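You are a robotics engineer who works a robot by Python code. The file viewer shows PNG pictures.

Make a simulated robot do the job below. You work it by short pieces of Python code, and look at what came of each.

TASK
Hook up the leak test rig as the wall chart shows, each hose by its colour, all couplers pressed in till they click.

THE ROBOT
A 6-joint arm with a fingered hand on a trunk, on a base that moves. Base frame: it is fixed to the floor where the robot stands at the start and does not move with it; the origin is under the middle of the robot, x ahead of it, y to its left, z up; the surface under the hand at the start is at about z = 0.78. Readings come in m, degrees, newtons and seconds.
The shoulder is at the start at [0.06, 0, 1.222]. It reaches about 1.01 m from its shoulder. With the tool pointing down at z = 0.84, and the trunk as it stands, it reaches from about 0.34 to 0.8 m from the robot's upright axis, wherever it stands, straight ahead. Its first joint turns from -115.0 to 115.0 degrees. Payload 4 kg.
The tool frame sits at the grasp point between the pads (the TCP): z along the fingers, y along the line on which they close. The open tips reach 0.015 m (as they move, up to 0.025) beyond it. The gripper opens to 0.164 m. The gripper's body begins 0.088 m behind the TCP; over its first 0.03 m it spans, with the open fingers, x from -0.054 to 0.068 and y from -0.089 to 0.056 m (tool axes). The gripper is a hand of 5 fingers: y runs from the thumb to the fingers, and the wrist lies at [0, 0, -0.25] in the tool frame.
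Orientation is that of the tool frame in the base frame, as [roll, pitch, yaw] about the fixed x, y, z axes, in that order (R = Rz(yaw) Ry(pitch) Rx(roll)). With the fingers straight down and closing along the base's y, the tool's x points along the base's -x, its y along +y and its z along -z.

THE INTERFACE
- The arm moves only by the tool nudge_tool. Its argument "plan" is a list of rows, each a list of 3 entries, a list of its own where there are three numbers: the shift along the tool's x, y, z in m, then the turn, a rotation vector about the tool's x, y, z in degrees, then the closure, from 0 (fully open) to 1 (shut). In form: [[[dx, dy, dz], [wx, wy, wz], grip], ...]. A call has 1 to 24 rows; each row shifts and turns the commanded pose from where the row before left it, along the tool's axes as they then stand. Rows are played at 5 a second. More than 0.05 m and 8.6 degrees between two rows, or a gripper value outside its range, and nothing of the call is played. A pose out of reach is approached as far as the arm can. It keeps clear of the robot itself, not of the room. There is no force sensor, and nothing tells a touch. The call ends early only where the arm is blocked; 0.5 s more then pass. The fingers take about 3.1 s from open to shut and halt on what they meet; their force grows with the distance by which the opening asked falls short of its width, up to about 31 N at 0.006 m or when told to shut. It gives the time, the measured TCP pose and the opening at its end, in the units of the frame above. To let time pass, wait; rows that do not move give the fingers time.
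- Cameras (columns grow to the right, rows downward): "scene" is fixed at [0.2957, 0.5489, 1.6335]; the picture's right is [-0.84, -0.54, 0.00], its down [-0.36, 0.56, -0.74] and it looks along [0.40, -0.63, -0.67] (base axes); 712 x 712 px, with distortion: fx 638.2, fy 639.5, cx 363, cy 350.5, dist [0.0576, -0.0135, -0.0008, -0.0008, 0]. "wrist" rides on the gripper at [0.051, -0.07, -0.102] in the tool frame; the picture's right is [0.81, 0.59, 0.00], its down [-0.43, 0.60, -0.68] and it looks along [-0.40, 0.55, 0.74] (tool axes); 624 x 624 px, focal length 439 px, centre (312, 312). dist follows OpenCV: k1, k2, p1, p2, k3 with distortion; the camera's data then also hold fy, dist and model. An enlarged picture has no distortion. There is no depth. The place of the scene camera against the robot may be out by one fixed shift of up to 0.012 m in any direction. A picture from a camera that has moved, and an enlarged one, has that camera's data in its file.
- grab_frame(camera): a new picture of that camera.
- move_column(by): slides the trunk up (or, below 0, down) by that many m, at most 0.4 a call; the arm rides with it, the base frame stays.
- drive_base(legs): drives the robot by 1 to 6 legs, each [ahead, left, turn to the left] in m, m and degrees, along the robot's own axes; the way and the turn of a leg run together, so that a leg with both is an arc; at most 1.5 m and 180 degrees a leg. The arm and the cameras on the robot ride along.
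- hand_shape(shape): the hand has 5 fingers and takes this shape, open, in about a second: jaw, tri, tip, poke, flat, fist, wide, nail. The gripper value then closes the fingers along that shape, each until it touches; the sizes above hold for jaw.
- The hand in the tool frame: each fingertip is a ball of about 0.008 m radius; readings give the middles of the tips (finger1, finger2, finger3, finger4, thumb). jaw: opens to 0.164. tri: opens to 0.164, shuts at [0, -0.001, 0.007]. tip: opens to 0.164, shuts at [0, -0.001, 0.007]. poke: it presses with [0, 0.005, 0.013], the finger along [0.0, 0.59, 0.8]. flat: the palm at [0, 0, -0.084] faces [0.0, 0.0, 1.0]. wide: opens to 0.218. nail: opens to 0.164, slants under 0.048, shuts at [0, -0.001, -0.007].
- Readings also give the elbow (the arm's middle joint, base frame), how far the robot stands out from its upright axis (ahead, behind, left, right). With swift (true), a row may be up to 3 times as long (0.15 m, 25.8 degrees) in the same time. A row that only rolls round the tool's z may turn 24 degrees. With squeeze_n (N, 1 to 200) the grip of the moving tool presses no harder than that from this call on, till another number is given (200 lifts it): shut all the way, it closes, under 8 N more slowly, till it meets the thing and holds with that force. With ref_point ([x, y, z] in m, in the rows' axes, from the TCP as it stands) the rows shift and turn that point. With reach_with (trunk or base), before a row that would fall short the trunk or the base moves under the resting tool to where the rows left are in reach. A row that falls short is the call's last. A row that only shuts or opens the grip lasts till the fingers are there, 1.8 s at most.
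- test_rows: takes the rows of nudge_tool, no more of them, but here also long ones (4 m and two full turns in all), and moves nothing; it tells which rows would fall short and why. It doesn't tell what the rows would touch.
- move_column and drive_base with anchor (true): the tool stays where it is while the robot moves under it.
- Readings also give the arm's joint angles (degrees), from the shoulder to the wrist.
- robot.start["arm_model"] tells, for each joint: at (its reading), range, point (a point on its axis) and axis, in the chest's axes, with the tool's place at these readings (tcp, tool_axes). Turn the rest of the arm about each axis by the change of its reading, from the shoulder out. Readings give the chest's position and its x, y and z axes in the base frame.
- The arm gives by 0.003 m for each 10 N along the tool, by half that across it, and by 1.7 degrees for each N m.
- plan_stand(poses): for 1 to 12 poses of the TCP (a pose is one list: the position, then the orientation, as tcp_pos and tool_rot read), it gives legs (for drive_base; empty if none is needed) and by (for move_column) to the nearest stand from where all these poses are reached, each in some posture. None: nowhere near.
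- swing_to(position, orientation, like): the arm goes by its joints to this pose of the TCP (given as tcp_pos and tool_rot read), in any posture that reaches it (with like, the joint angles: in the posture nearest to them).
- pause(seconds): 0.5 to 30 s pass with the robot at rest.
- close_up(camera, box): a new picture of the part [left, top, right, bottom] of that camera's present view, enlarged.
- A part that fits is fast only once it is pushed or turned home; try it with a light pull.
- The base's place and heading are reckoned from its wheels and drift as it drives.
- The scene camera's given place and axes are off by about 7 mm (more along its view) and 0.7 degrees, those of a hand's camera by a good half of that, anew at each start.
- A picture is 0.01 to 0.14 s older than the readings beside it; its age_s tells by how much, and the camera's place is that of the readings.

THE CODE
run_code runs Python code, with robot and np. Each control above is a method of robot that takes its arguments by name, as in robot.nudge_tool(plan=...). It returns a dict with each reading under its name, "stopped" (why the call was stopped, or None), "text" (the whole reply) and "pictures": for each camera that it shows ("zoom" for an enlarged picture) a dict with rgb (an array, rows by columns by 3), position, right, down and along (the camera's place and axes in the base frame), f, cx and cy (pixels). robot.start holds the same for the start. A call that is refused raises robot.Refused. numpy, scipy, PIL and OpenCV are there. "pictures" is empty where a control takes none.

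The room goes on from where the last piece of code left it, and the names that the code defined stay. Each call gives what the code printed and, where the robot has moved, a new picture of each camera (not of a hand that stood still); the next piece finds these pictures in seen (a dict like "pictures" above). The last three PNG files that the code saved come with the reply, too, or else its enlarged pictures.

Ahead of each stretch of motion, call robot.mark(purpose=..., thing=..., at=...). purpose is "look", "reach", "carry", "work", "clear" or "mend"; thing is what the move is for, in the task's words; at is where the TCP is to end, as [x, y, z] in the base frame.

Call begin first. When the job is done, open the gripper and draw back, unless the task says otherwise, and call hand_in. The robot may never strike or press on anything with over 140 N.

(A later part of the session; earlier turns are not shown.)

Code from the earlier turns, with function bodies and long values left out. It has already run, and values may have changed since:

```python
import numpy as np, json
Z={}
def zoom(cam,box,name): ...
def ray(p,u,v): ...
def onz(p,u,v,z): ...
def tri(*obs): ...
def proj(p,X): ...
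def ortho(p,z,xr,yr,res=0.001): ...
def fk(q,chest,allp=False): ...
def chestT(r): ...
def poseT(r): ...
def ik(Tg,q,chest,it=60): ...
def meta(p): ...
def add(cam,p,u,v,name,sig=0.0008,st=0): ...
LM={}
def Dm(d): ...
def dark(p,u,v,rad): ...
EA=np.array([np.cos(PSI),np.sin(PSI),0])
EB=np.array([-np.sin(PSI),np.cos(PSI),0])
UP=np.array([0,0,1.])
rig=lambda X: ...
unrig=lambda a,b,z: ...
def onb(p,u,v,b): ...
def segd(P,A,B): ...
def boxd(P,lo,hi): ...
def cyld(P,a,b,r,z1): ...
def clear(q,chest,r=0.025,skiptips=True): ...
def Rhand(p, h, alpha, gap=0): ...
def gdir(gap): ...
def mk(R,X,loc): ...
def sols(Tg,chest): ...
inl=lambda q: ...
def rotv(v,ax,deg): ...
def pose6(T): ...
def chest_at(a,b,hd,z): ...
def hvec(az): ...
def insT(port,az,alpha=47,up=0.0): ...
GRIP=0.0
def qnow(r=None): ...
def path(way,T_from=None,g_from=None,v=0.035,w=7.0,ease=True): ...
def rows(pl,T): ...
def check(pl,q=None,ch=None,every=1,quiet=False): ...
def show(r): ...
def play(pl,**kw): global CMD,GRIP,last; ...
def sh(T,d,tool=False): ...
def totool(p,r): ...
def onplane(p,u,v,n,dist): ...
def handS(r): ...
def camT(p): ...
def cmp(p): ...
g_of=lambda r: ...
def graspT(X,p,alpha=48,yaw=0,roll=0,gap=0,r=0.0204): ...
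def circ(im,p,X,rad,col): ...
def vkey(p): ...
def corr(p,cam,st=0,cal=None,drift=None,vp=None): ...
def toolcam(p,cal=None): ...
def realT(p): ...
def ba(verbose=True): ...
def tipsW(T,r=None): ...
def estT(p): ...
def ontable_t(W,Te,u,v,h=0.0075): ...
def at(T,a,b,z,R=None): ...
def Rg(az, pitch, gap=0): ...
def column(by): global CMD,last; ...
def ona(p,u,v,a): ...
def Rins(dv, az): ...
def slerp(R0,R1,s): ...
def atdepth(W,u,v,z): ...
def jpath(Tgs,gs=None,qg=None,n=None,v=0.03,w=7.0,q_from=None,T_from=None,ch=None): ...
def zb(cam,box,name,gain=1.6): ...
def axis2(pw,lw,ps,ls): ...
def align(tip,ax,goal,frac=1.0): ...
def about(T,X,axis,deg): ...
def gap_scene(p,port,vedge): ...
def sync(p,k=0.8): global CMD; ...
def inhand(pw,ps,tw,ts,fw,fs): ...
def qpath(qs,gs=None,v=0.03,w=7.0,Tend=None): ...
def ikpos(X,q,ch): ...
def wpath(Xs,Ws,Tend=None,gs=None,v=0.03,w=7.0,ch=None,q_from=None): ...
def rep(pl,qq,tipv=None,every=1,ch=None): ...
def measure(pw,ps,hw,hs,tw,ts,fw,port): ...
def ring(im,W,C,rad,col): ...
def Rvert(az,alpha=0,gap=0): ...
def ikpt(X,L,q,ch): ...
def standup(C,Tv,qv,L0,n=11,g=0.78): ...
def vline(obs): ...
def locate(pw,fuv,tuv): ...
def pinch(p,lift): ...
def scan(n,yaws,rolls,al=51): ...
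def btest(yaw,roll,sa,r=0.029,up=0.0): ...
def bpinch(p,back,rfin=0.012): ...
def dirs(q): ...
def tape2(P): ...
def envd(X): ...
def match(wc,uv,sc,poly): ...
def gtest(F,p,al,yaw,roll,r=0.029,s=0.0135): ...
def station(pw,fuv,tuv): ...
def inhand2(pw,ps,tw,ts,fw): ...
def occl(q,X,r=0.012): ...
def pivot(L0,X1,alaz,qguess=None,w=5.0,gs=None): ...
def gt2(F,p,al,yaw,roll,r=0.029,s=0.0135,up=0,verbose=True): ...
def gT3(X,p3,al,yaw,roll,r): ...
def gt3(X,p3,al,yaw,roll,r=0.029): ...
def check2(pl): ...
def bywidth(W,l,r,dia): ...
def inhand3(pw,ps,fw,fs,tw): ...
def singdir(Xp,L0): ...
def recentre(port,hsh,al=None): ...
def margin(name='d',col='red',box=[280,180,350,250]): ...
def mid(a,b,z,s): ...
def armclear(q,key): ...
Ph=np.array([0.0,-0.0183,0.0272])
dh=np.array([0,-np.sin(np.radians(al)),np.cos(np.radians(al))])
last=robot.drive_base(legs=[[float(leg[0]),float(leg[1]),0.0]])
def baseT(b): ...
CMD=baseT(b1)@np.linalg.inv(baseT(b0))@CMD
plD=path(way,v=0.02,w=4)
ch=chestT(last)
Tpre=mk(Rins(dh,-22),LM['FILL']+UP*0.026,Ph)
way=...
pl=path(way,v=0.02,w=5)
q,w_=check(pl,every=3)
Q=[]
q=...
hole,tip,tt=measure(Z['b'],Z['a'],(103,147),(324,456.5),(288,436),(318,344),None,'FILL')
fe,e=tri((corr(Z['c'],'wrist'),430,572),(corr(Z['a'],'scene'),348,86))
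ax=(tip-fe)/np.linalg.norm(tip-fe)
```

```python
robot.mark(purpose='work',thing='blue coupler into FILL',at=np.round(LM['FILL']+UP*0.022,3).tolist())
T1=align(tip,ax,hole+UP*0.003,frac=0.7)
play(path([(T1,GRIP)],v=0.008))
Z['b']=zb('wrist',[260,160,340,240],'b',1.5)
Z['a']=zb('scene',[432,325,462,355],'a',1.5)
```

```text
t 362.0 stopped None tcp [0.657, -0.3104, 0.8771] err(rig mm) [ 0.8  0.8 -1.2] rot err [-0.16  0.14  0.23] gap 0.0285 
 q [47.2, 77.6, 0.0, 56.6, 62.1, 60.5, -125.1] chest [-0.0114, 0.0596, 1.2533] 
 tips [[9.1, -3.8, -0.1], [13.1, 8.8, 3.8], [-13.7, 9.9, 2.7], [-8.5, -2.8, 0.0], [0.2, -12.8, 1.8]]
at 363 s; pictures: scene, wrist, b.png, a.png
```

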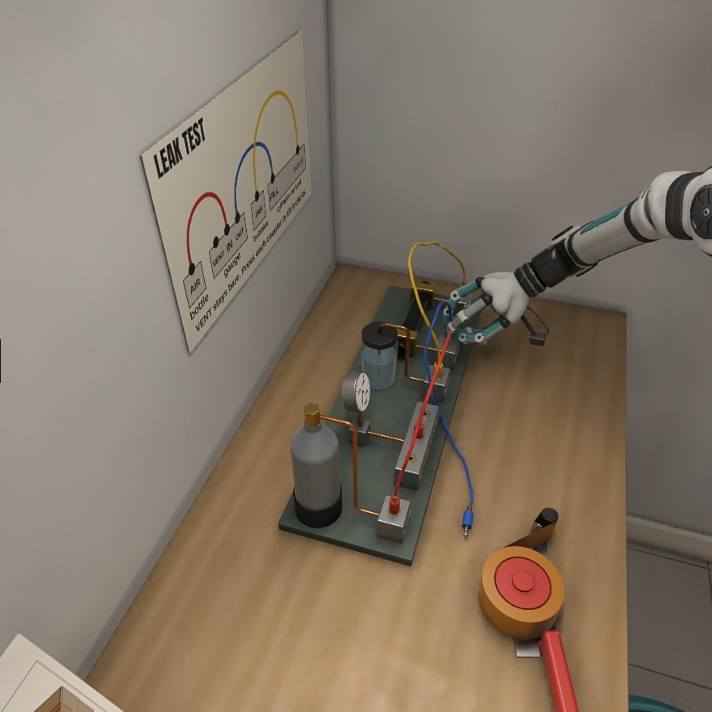

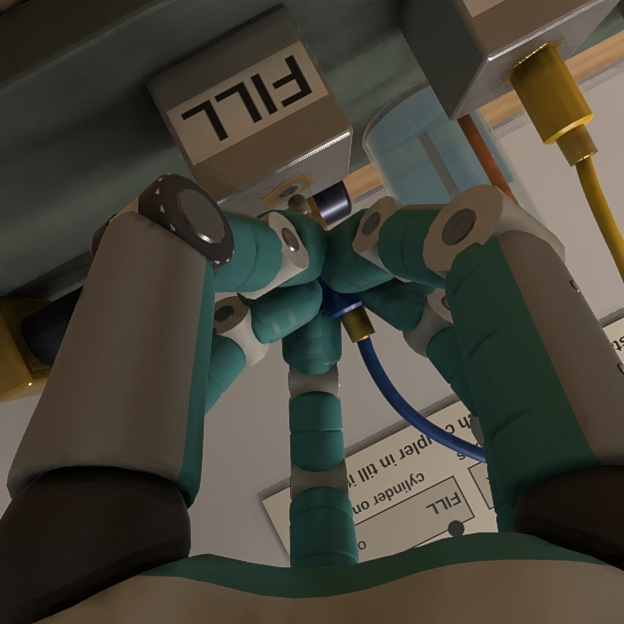

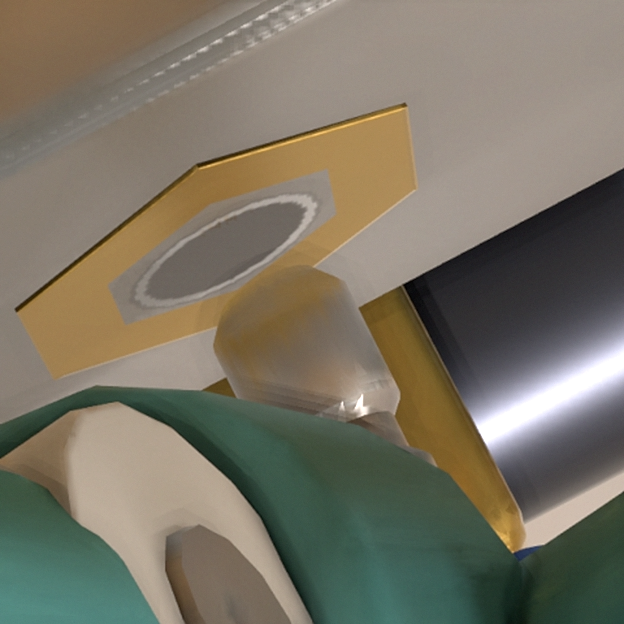

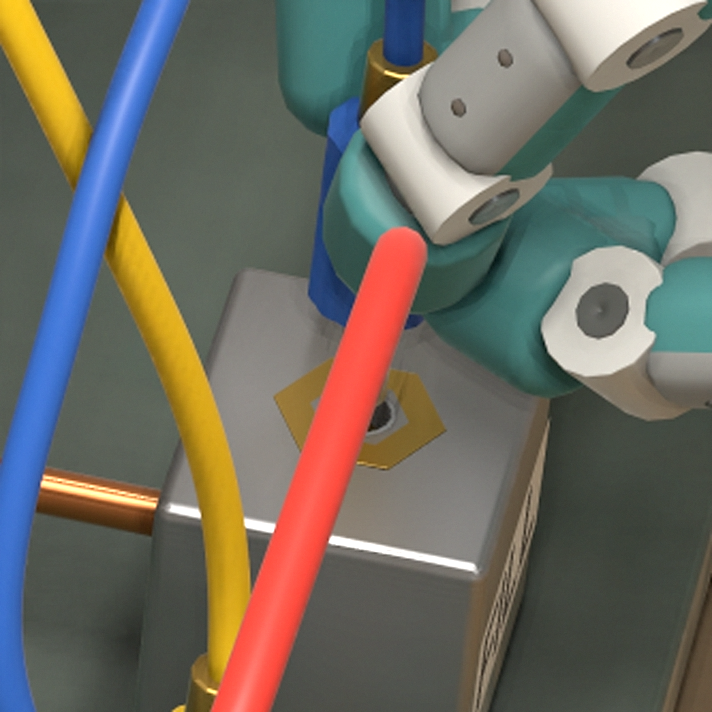

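```python
za=corr(Z['a'],'scene'); zw=corr(Z['b'],'wrist')
Hs=onz(za,360,413.5,LM['FILL'][2]); print(rig(Hs))
for h,lab in ((0.0197,'sleeve front'),(0.0547,'ferrule end')):
    c=proj(za,Hs+UP*h); xs=[proj(za,Hs+UP*h+0.0075*np.array([np.cos(a),np.sin(a),0]))[0] for a in np.linspace(0,6.283,60)]; print(lab,c,min(xs),proj(za,Hs+UP*h+EA*0.001)-c,proj(za,Hs+UP*h+EB*0.001)-c)
o,d=ray(zw,226,251); o2,d2=ray(zw,270,296); off=(d2-d)*0.149; side=np.cross(d,UP); side/=np.linalg.norm(side); print(off@side*1000,rig(side),off[2]*1000,rig(d))
```

```text
[ 0.5552 -0.4753  0.843 ]
sleeve front [375.6822 287.9691] 312.0884431070489 [-8.3262 -1.6211] [-1.6683  5.2249]
ferrule end [403.4227  57.7564] 338.5738802362165 [-8.4948 -1.6108] [-1.6843  5.1883]
-0.7727301030498506 [ 0.0499 -0.9988  0.    ] 2.3546240193583627 [ 0.9522  0.0476 -0.3017]
at 363 s; pictures: none, as the robot has not moved
```

```python
T1=sh(CMD,-EA*0.0003-EB*0.0007)
play([(T1,GRIP)]+[(sh(T1,-UP*d),GRIP) for d in (0.002,0.005,0.008,0.0105)])
Z['c']=zb('wrist',[240,170,420,350],'c')
Z['a']=zb('scene',[432,325,462,355],'a',1.5)
cmp(Z['c'])
```

```text
t 366.5 stopped None tcp [0.6566, -0.3096, 0.8706] err(rig mm) [0.9 2.4 2.8] rot err [-0.26  0.14  0.23] gap 0.0285 
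 q [47.3, 78.8, 0.0, 55.5, 62.2, 60.5, -125.3] chest [-0.0118, 0.0598, 1.2534] 
 tips [[9.2, -2.8, -0.1], [13.1, 8.8, 3.8], [-13.7, 9.9, 2.7], [-8.5, -2.8, 0.0], [0.2, -12.8, 1.8]]
cam-derived err (rig mm) [1.1 1.8 2.6] [-0.43  0.09  0.23]  fk err [-0.7 -0.1  2.3]
at 367 s; pictures: scene, wrist, c.png, a.png
```

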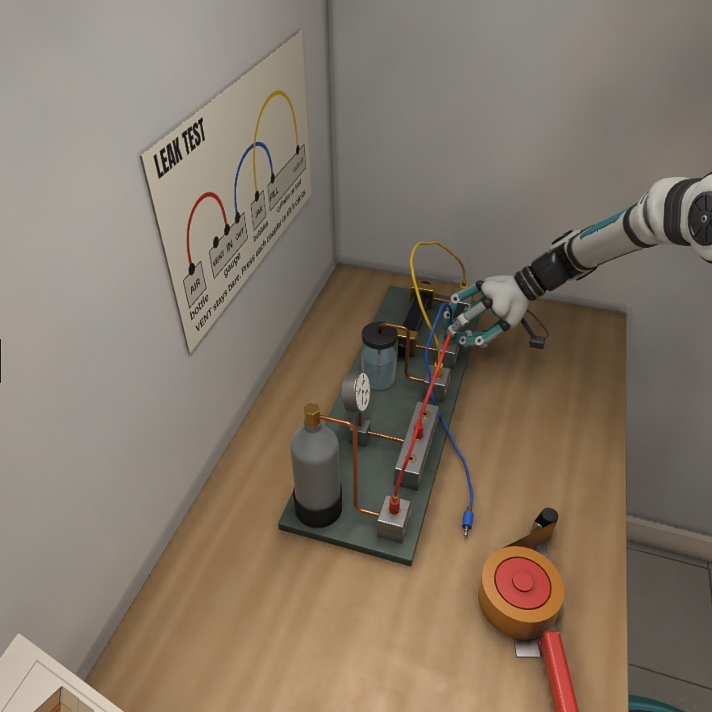

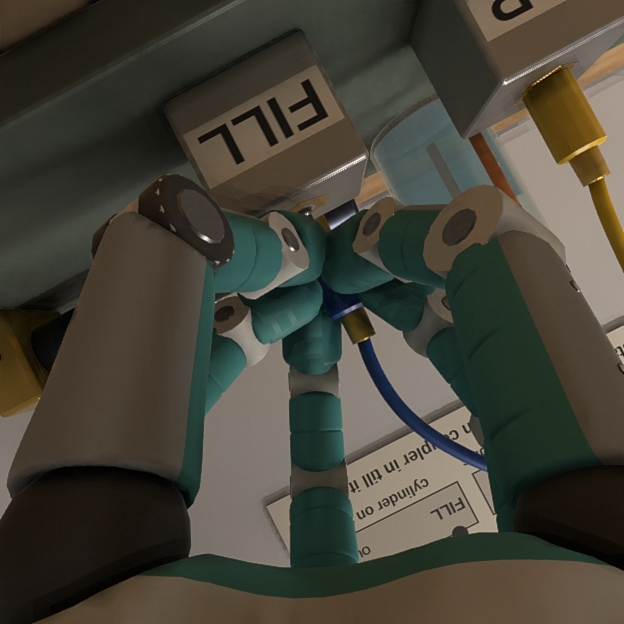

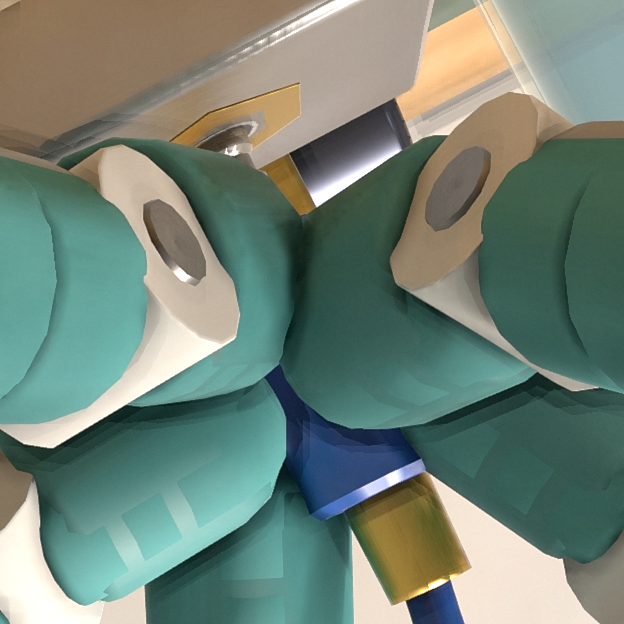

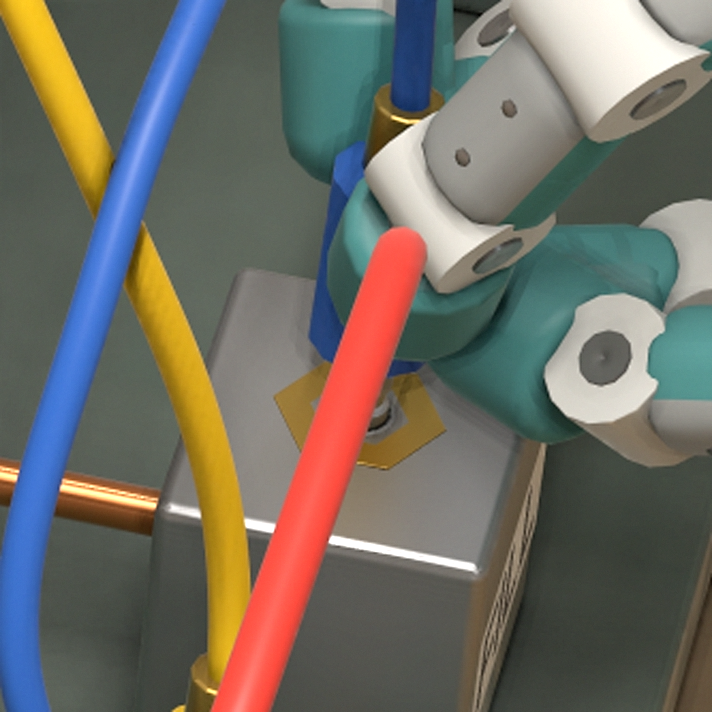

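```python
T1=sh(CMD,EA*0.0012+UP*0.001)
play([(T1,GRIP),(T1,GRIP)])
Z['c']=zb('wrist',[240,170,420,350],'c')
Z['a']=zb('scene',[432,325,462,355],'a',1.5)
cmp(Z['c'])
```

```text
t 369.9 stopped None tcp [0.6579, -0.3104, 0.8703] err(rig mm) [0.8 1.3 1.5] rot err [-0.16  0.14  0.23] gap 0.0285 
 q [47.1, 79.0, 0.0, 55.1, 62.0, 60.6, -124.9] chest [-0.0119, 0.0598, 1.2533] 
 tips [[9.2, -2.8, -0.1], [13.1, 8.8, 3.8], [-13.7, 9.9, 2.7], [-8.5, -2.8, 0.0], [0.2, -12.8, 1.8]]
cam-derived err (rig mm) [-0.3  1.4 -0.8] [-0.27  0.09  0.24]  fk err [0.1 0.8 0.9]
at 371 s; pictures: scene, wrist, c.png, a.png
```

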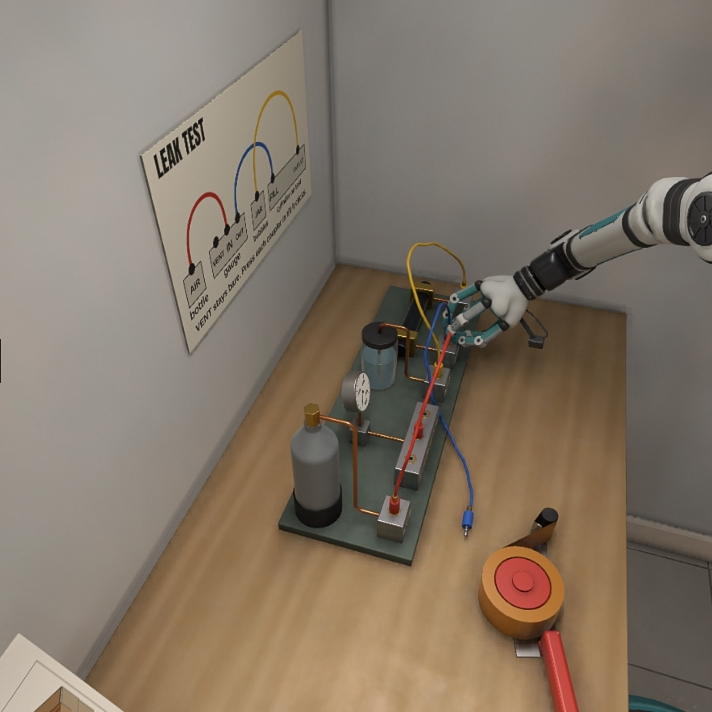

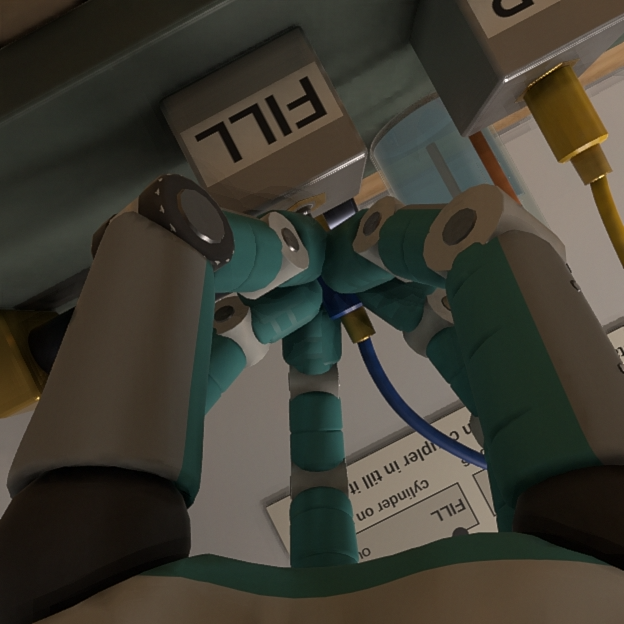

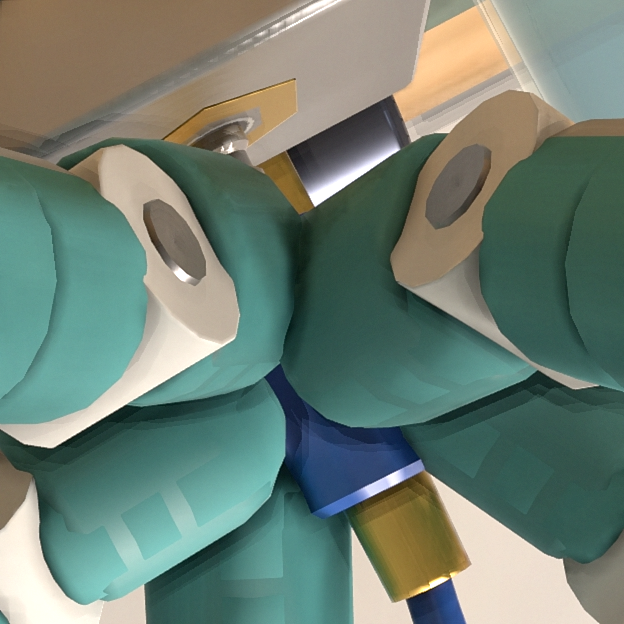

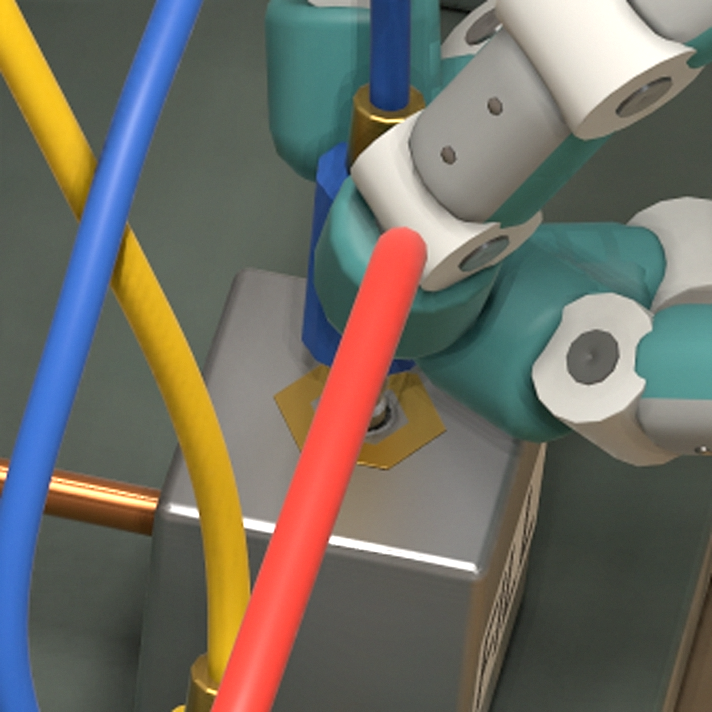

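```python
T1=sh(CMD,-EA*0.0005-EB*0.0005)
play([(sh(CMD,UP*0.002),GRIP),(sh(T1,UP*0.0042),GRIP),(sh(T1,UP*0.0042),GRIP),(sh(T1,UP*0.002),GRIP),(sh(T1,-UP*0.001),GRIP)])
Z['c']=zb('wrist',[240,170,420,350],'c')
Z['a']=zb('scene',[432,325,462,355],'a',1.5)
cmp(Z['c'])
```

```text
t 374.1 stopped None tcp [0.6575, -0.3112, 0.8707] err(rig mm) [0.6 1.1 2.9] rot err [-0.26  0.14  0.23] gap 0.0285 
 q [47.2, 79.2, 0.0, 54.8, 61.9, 60.7, -124.9] chest [-0.0118, 0.0606, 1.2537] 
 tips [[9.7, -2.8, 0.4], [13.1, 8.8, 3.8], [-13.7, 9.9, 2.7], [-9.8, -3.0, -1.4], [0.2, -12.8, 1.8]]
cam-derived err (rig mm) [1.  1.3 0.9] [-0.35  0.15  0.26]  fk err [0.1 1.  1.7]
at 375 s; pictures: scene, wrist, c.png, a.png
```

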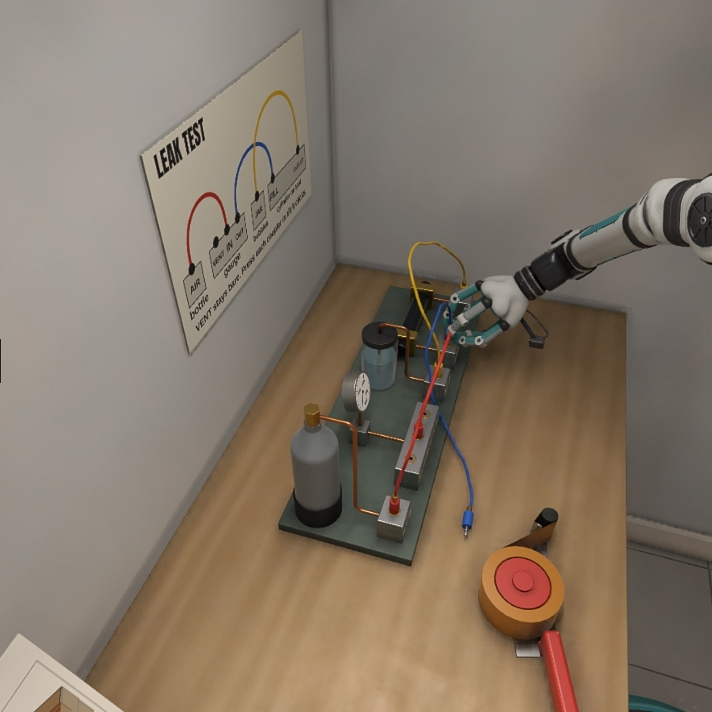

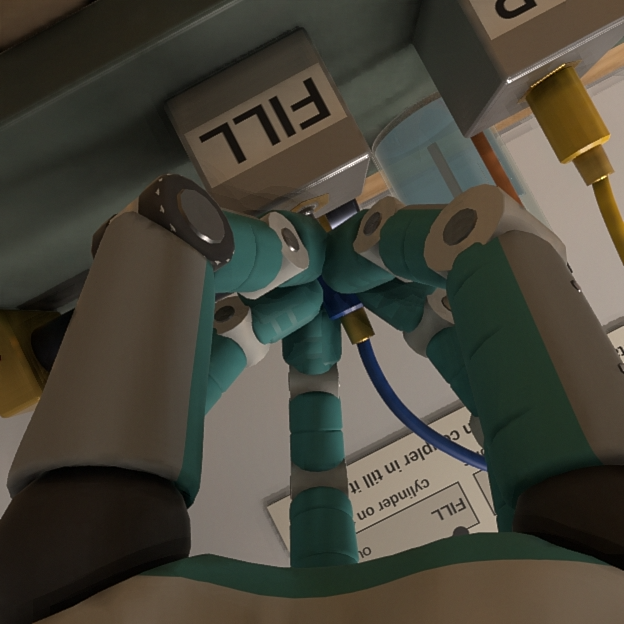

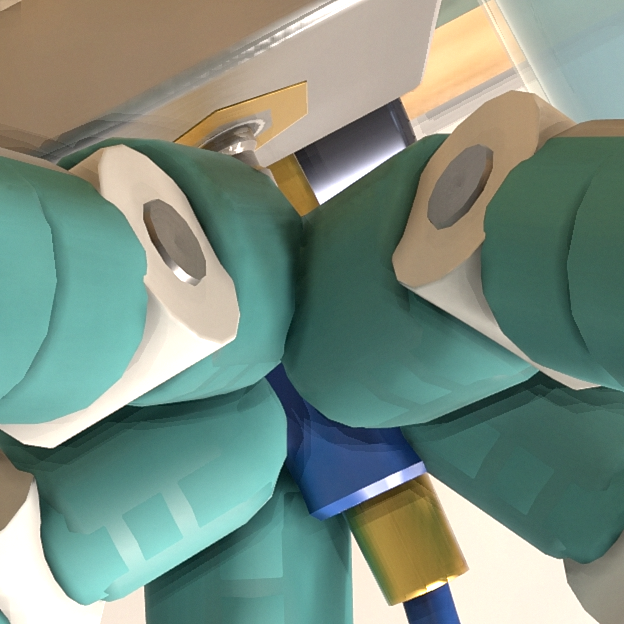

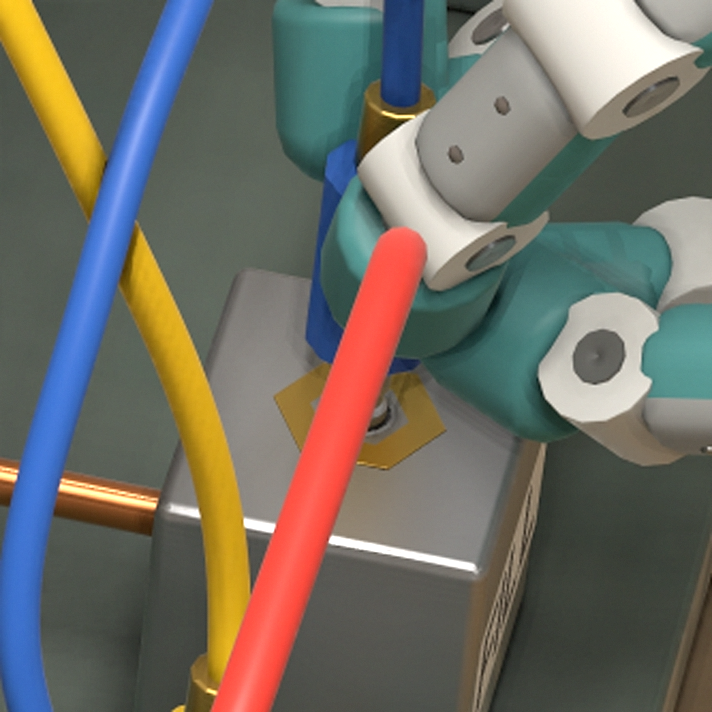

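```python
tp=np.array(last['fingertips']); L0=(tp[1]+tp[2])/2; Xp=CMD[:3,:3]@L0+CMD[:3,3]; print(L0,rig(Xp))
pl,qq=pivot(L0,Xp+UP*0.0005,[(35,-22),(20,-22),(5,-22)])
ok,wst=rep(pl,qq,L0,every=2)
play(pl)
Z['c']=zb('wrist',[200,130,440,370],'c')
Z['a']=zb('scene',[417,295,487,365],'a',1.3)
cmp(Z['c'])
```

```text
[-0.0003  0.0094  0.0033] [ 0.5524 -0.4799  0.8729]
[[62.0, 60.0, -125.0], [46.0, 52.0, -111.0], [26.0, 50.0, -93.0], [6.0, 55.0, -75.0]]
0 [ 0.544 -0.483  0.868] [ 0.552 -0.48   0.873] [  47   78   55   60   59 -123]  (0.047, 'board', 'f')
2 [ 0.544 -0.483  0.87 ] [ 0.552 -0.48   0.873] [  44   75   58   50   54 -115]  (0.049, 'cyl', 'f')
4 [ 0.543 -0.483  0.871] [ 0.552 -0.48   0.873] [  42   73   57   39   51 -105]  (0.047, 'yellow', 'f')
6 [ 0.543 -0.483  0.873] [ 0.552 -0.48   0.873] [ 39  72  56  27  50 -94]  (0.042, 'yellow', 'f')
8 [ 0.543 -0.483  0.875] [ 0.552 -0.48   0.873] [ 36  72  54  15  52 -83]  (0.033, 'yellow', 'link')
10 [ 0.543 -0.483  0.876] [ 0.552 -0.48   0.873] [ 33  73  50   6  55 -75]  (0.012, 'yellow', 'link')
t 379.7 stopped None tcp [0.6586, -0.3118, 0.8767] err(rig mm) [2.6 0.7 0.9] rot err [-0.3  -0.08 -0.18] gap 0.0235 
 q [33.4, 72.8, 0.0, 51.1, 6.1, 54.4, -74.8] chest [-0.0119, 0.0616, 1.2547] 
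 tips [[8.1, -2.6, 0.2], [13.5, 9.6, 4.4], [-12.0, 7.4, 3.5], [-7.2, -3.8, -0.7], [0.1, -11.4, 2.3]]
cam-derived err (rig mm) [1.1 1.1 2.1] [-0.32 -0.22 -0.01]  fk err [0.  2.1 3.2]
at 381 s; pictures: scene, wrist, c.png, a.png
```

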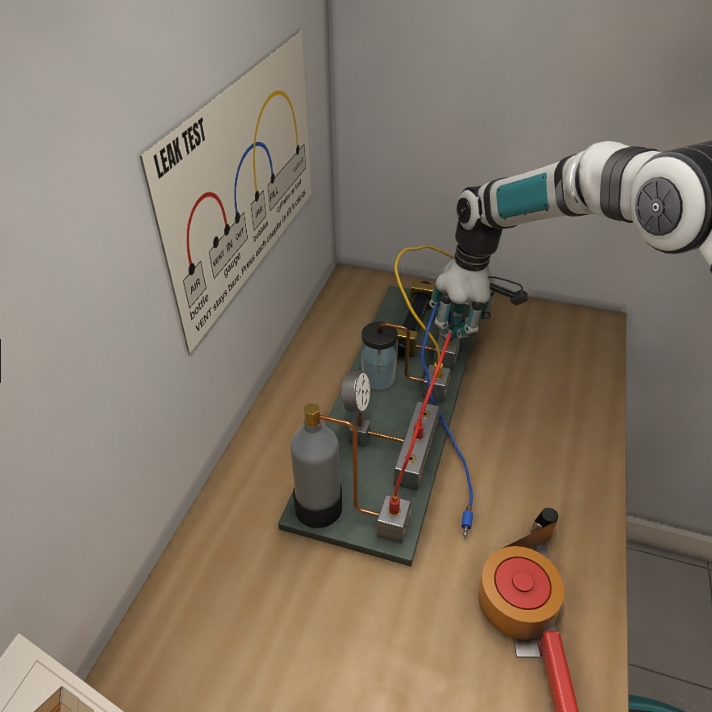

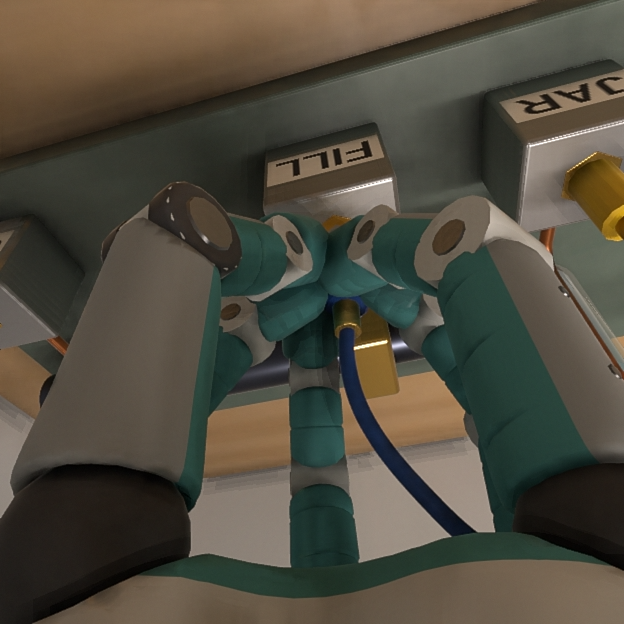

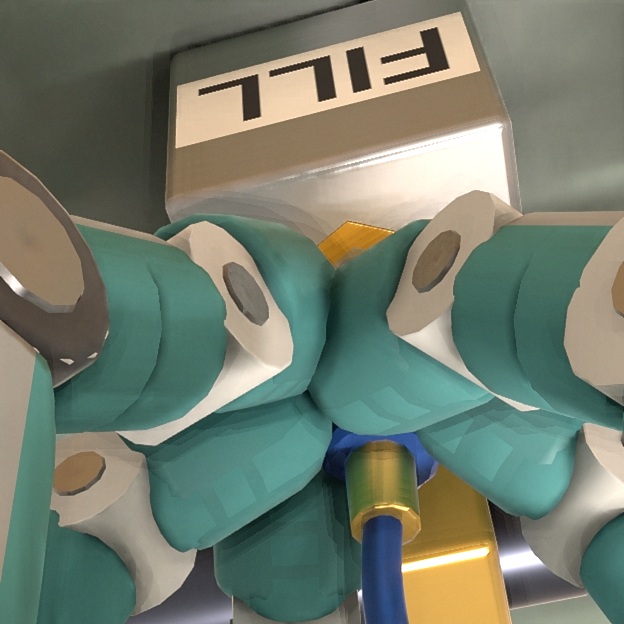

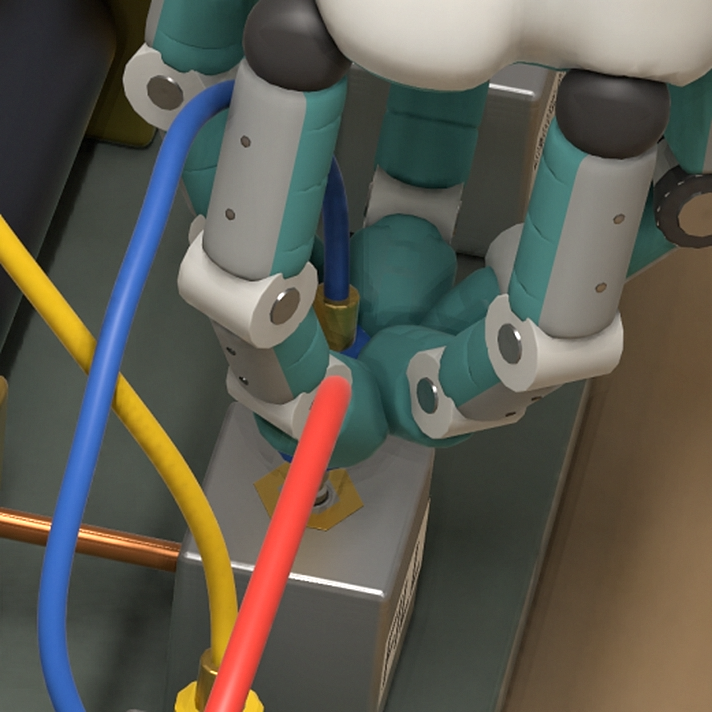

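```python
za=corr(Z['a'],'scene'); zw=corr(Z['c'],'wrist'); H=LM['FILL']
# drift: what the wrist camera says against the known places
hexc=[H+0.0105*(np.cos(np.radians(a))*EA+np.sin(np.radians(a))*EB) for a in range(0,360,60)]
print([np.round(proj(zw,x)) for x in hexc]); c=onz(zw,349,222,H[2]); dr=c-hexc[3]; print('seen - true',rig(dr)*1000)
zw2=dict(zw); zw2['position']=zw['position']-dr
P1,e=tri((za,336,299),(zw2,384,524)); print(e,rig(P1-H)*1000)
Ti=np.linalg.inv(realT(Z['c'])); Ft=Ti[:3,:3]@(P1+dr)+Ti[:3,3]; print('ferrule in tool',Ft,'cmd',rig(CMD[:3,:3]@Ft+CMD[:3,3]))
```

```text
[array([385., 333.]), array([438., 293.]), array([427., 236.]), array([357., 221.]), array([303., 265.]), array([319., 320.])]
seen - true [-0.1924 -1.1509  0.    ]
[0.0006, 0.0006] [-0.4483 -1.7217 46.2761]
ferrule in tool [-0.0007  0.0119 -0.0102] cmd [ 0.5538 -0.4797  0.8871]
at 381 s; pictures: none, as the robot has not moved
```

```python
LM['FILLc']=LM['FILL']-EA*0.0016-EB*0.002
pl=recentre('FILLc',0.0353); q,w_=check(pl,every=4)
play(pl)
Z['c']=zb('wrist',[200,130,440,370],'c')
Z['a']=zb('scene',[417,295,487,365],'a',1.3)
cmp(Z['c'])
```

```text
[ 0.5541 -0.4779  0.8952]
0 [ 0.543 -0.484  0.876] [ 33  74  50   6  55 -75]   (0.013, 'yellow', 'link')
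4 [ 0.55  -0.48   0.881] [ 33  73  49   6  55 -74]   (0.007, 'yellow', 'link')
7 [ 0.554 -0.478  0.895] [ 32  72  50   6  56 -73]   (0.009, 'yellow', 'link')
t 384.9 stopped None tcp [0.6669, -0.3038, 0.8955] err(rig mm) [2.1 0.8 0.3] rot err [-0.2  -0.1   0.02] gap 0.0414 
 q [32.4, 71.4, 0.0, 51.0, 5.9, 55.7, -73.6] chest [-0.0119, 0.0614, 1.2547] 
 tips [[27.3, -8.9, 8.0], [16.8, 24.2, 7.4], [-16.4, 24.3, 7.1], [-28.7, -8.6, 6.5], [0.0, -28.7, 6.6]]
cam-derived err (rig mm) [2.9 0.7 0.3] [-0.26 -0.34 -0.18]  fk err [0.8 1.9 1.6]
at 385 s; pictures: scene, wrist, c.png, a.png
```

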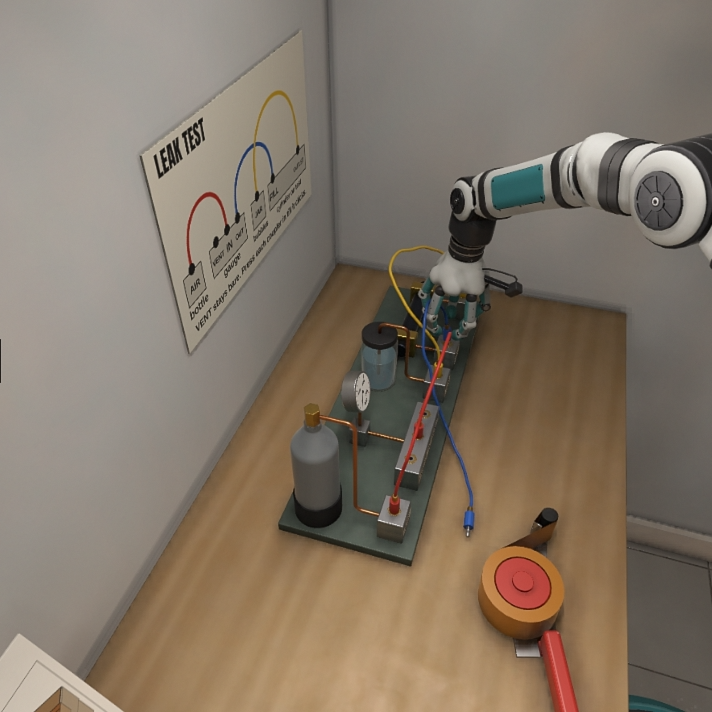

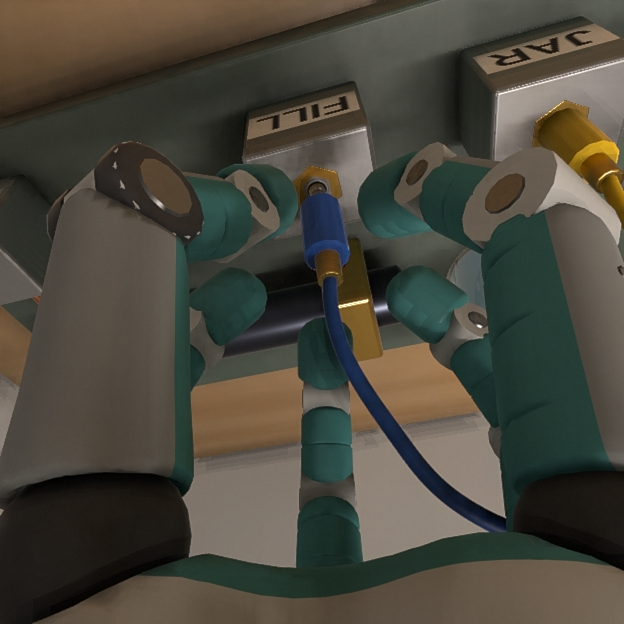

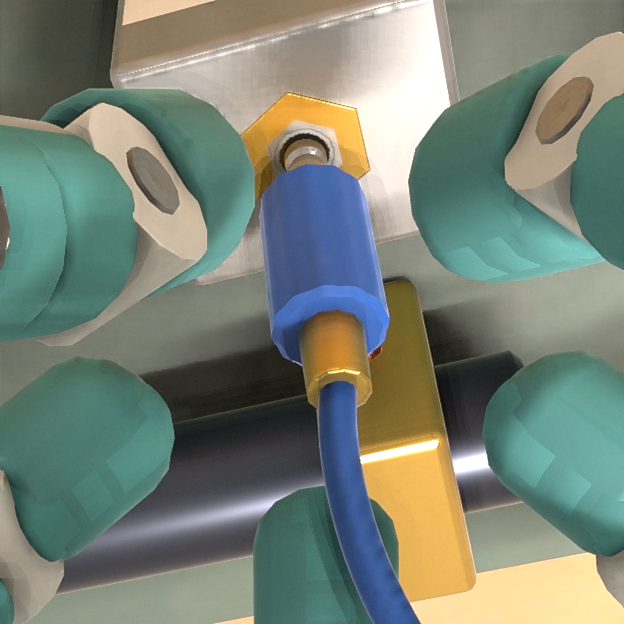

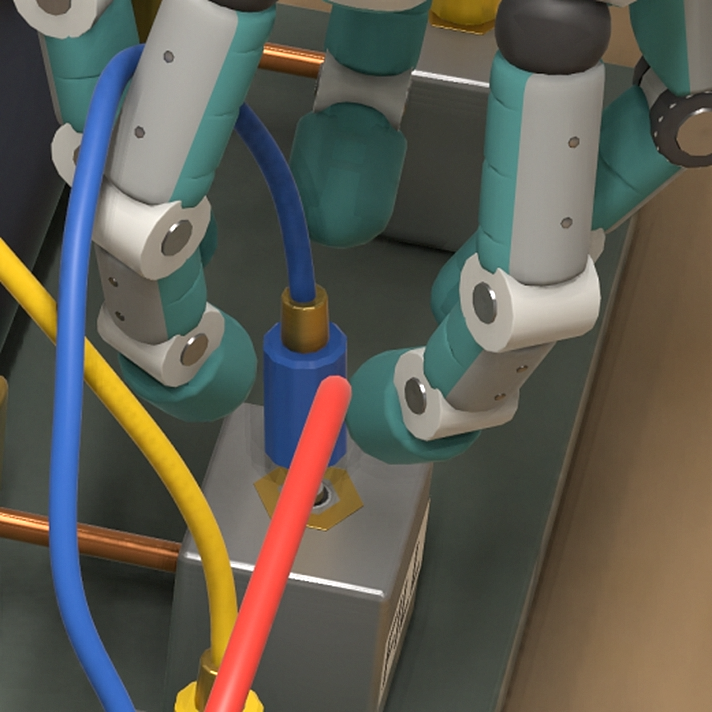

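```python
Tc=sh(CMD,-EA*0.0005); Tl=Tc.copy(); Tl[2,3]=0.877
play([(sh(Tc,-UP*0.005),g_of(0.027)),(sh(Tc,-UP*0.013),g_of(0.024)),(Tl,g_of(0.022)),(Tl,0.92),(Tl,1.0)],squeeze_n=30)
print('>>>',round(CMD[2,3],4),margin(col='blue'))
play([(sh(Tl,-UP*d),1.0) for d in (0.002,0.005,0.008,0.011,0.014,0.017,0.0195)])
print('>>>',round(CMD[2,3],4),margin(col='blue'))
Z['d']=zb('wrist',[280,180,350,250],'d',1.2)
Z['c']=zb('wrist',[270,190,410,330],'c',1.3)
Z['a']=zb('scene',[432,325,462,355],'a',1.5)
```

```text
t 387.0 stopped None tcp [0.6664, -0.3036, 0.8772] err(rig mm) [2.2 1.1 0.2] rot err [-0.2  -0.09 -0.08] gap 0.0236 
 q [32.5, 73.5, 0.0, 49.7, 5.9, 55.1, -73.7] chest [-0.0118, 0.0613, 1.2547] 
 tips [[11.9, -3.3, 2.4], [7.2, 8.8, 1.8], [-6.3, 10.3, 1.6], [-11.8, -4.9, 2.8], [0.1, -13.2, 3.2]]
>>> 0.877 (130, 405)
t 388.7 stopped None tcp [0.6656, -0.3041, 0.8668] err(rig mm) [1.3 0.8 9.3] rot err [-0.1  -0.2   0.01] gap 0.0239 
 q [32.5, 75.3, 0.0, 48.1, 5.9, 54.8, -73.7] chest [-0.0132, 0.0624, 1.2539] 
 tips [[11.9, -3.3, 2.4], [7.2, 8.8, 1.8], [-6.3, 10.3, 1.6], [-12.1, -5.8, 1.9], [0.1, -13.2, 3.2]]
>>> 0.8575 (275, 411)
at 389 s; pictures: scene, wrist, d.png, c.png, a.png
```

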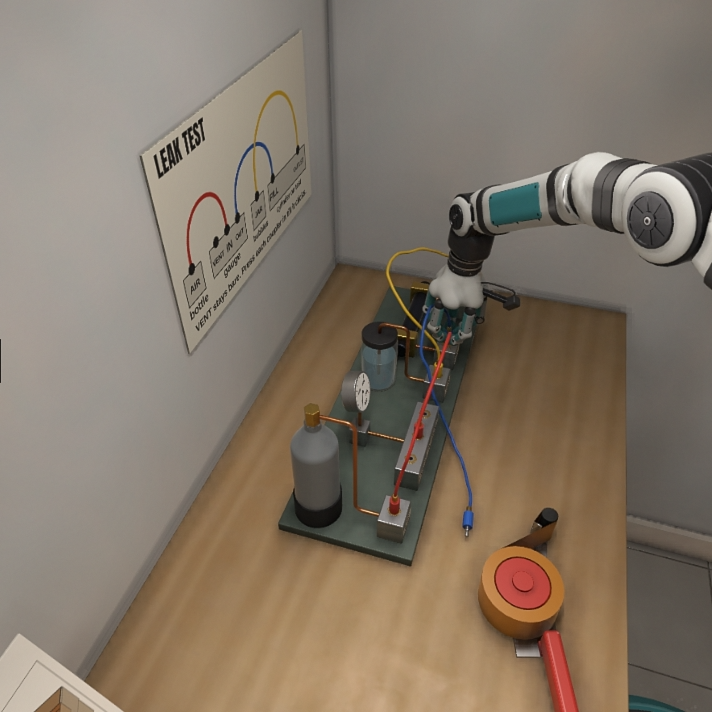

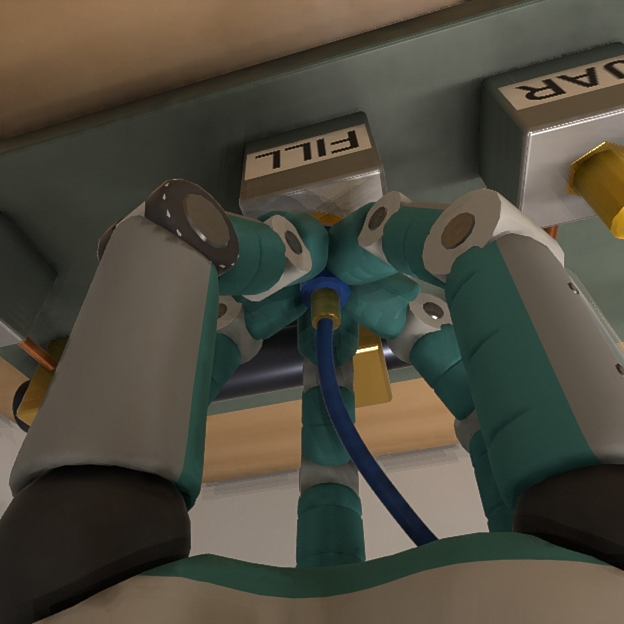

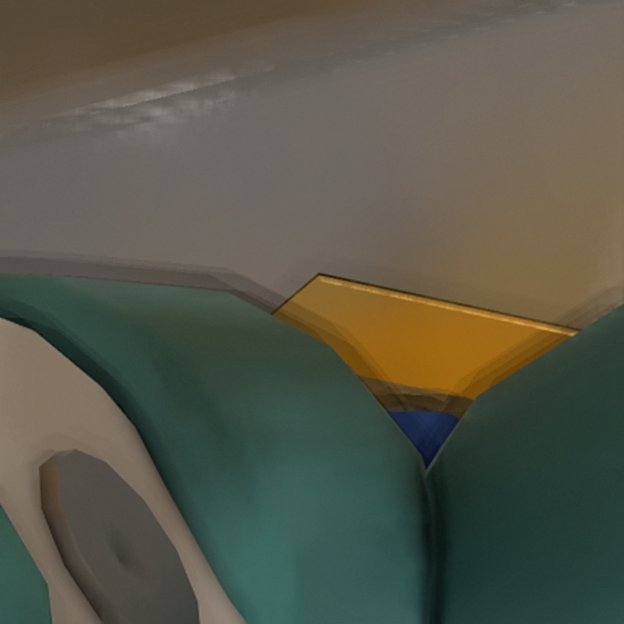

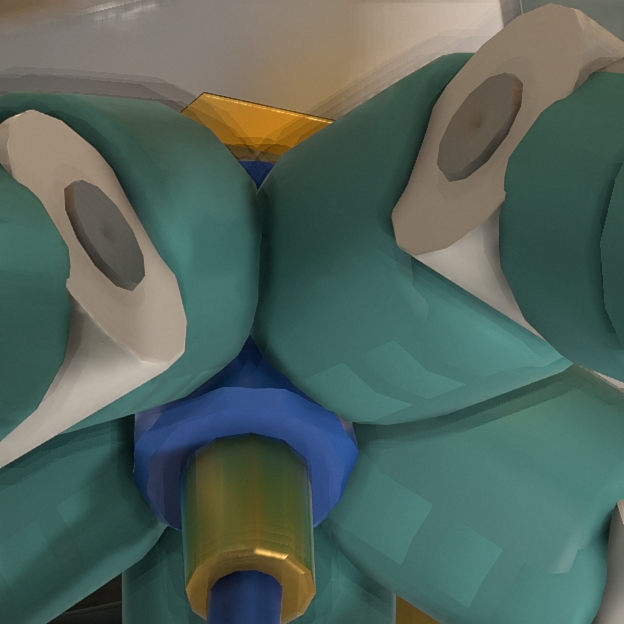

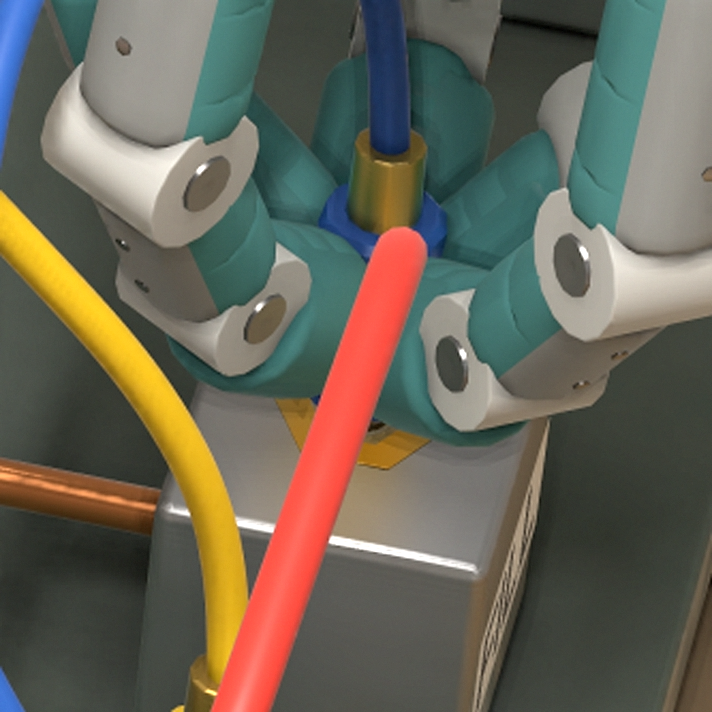

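```python
for i in range(3):
    play([(sh(CMD,-UP*0.0015),1.0),(sh(CMD,-UP*0.003),1.0)]); m=margin(col='blue'); print('>>>',round(CMD[2,3],4),m)
    if m[0] is None or m[1] is None or m[1]-m[0]<80: break
Z['d']=zb('wrist',[280,180,350,250],'d',1.2)
Z['c']=zb('wrist',[270,190,410,330],'c',1.3)
Z['a']=zb('scene',[432,325,462,355],'a',1.5)
```

```text
t 389.2 stopped None tcp [0.6654, -0.3043, 0.8647] err(rig mm) [ 1.   0.7 10.2] rot err [-0.1  -0.09 -0.08] gap 0.0239 
 q [32.5, 75.8, 0.0, 47.6, 5.9, 54.9, -73.8] chest [-0.013, 0.0624, 1.2537] 
 tips [[11.9, -3.3, 2.4], [7.2, 8.8, 1.8], [-6.3, 10.3, 1.6], [-12.1, -5.8, 1.9], [0.1, -13.2, 3.2]]
>>> 0.8545 (333, 409)
at 389 s; pictures: scene, wrist, d.png, c.png, a.png
```

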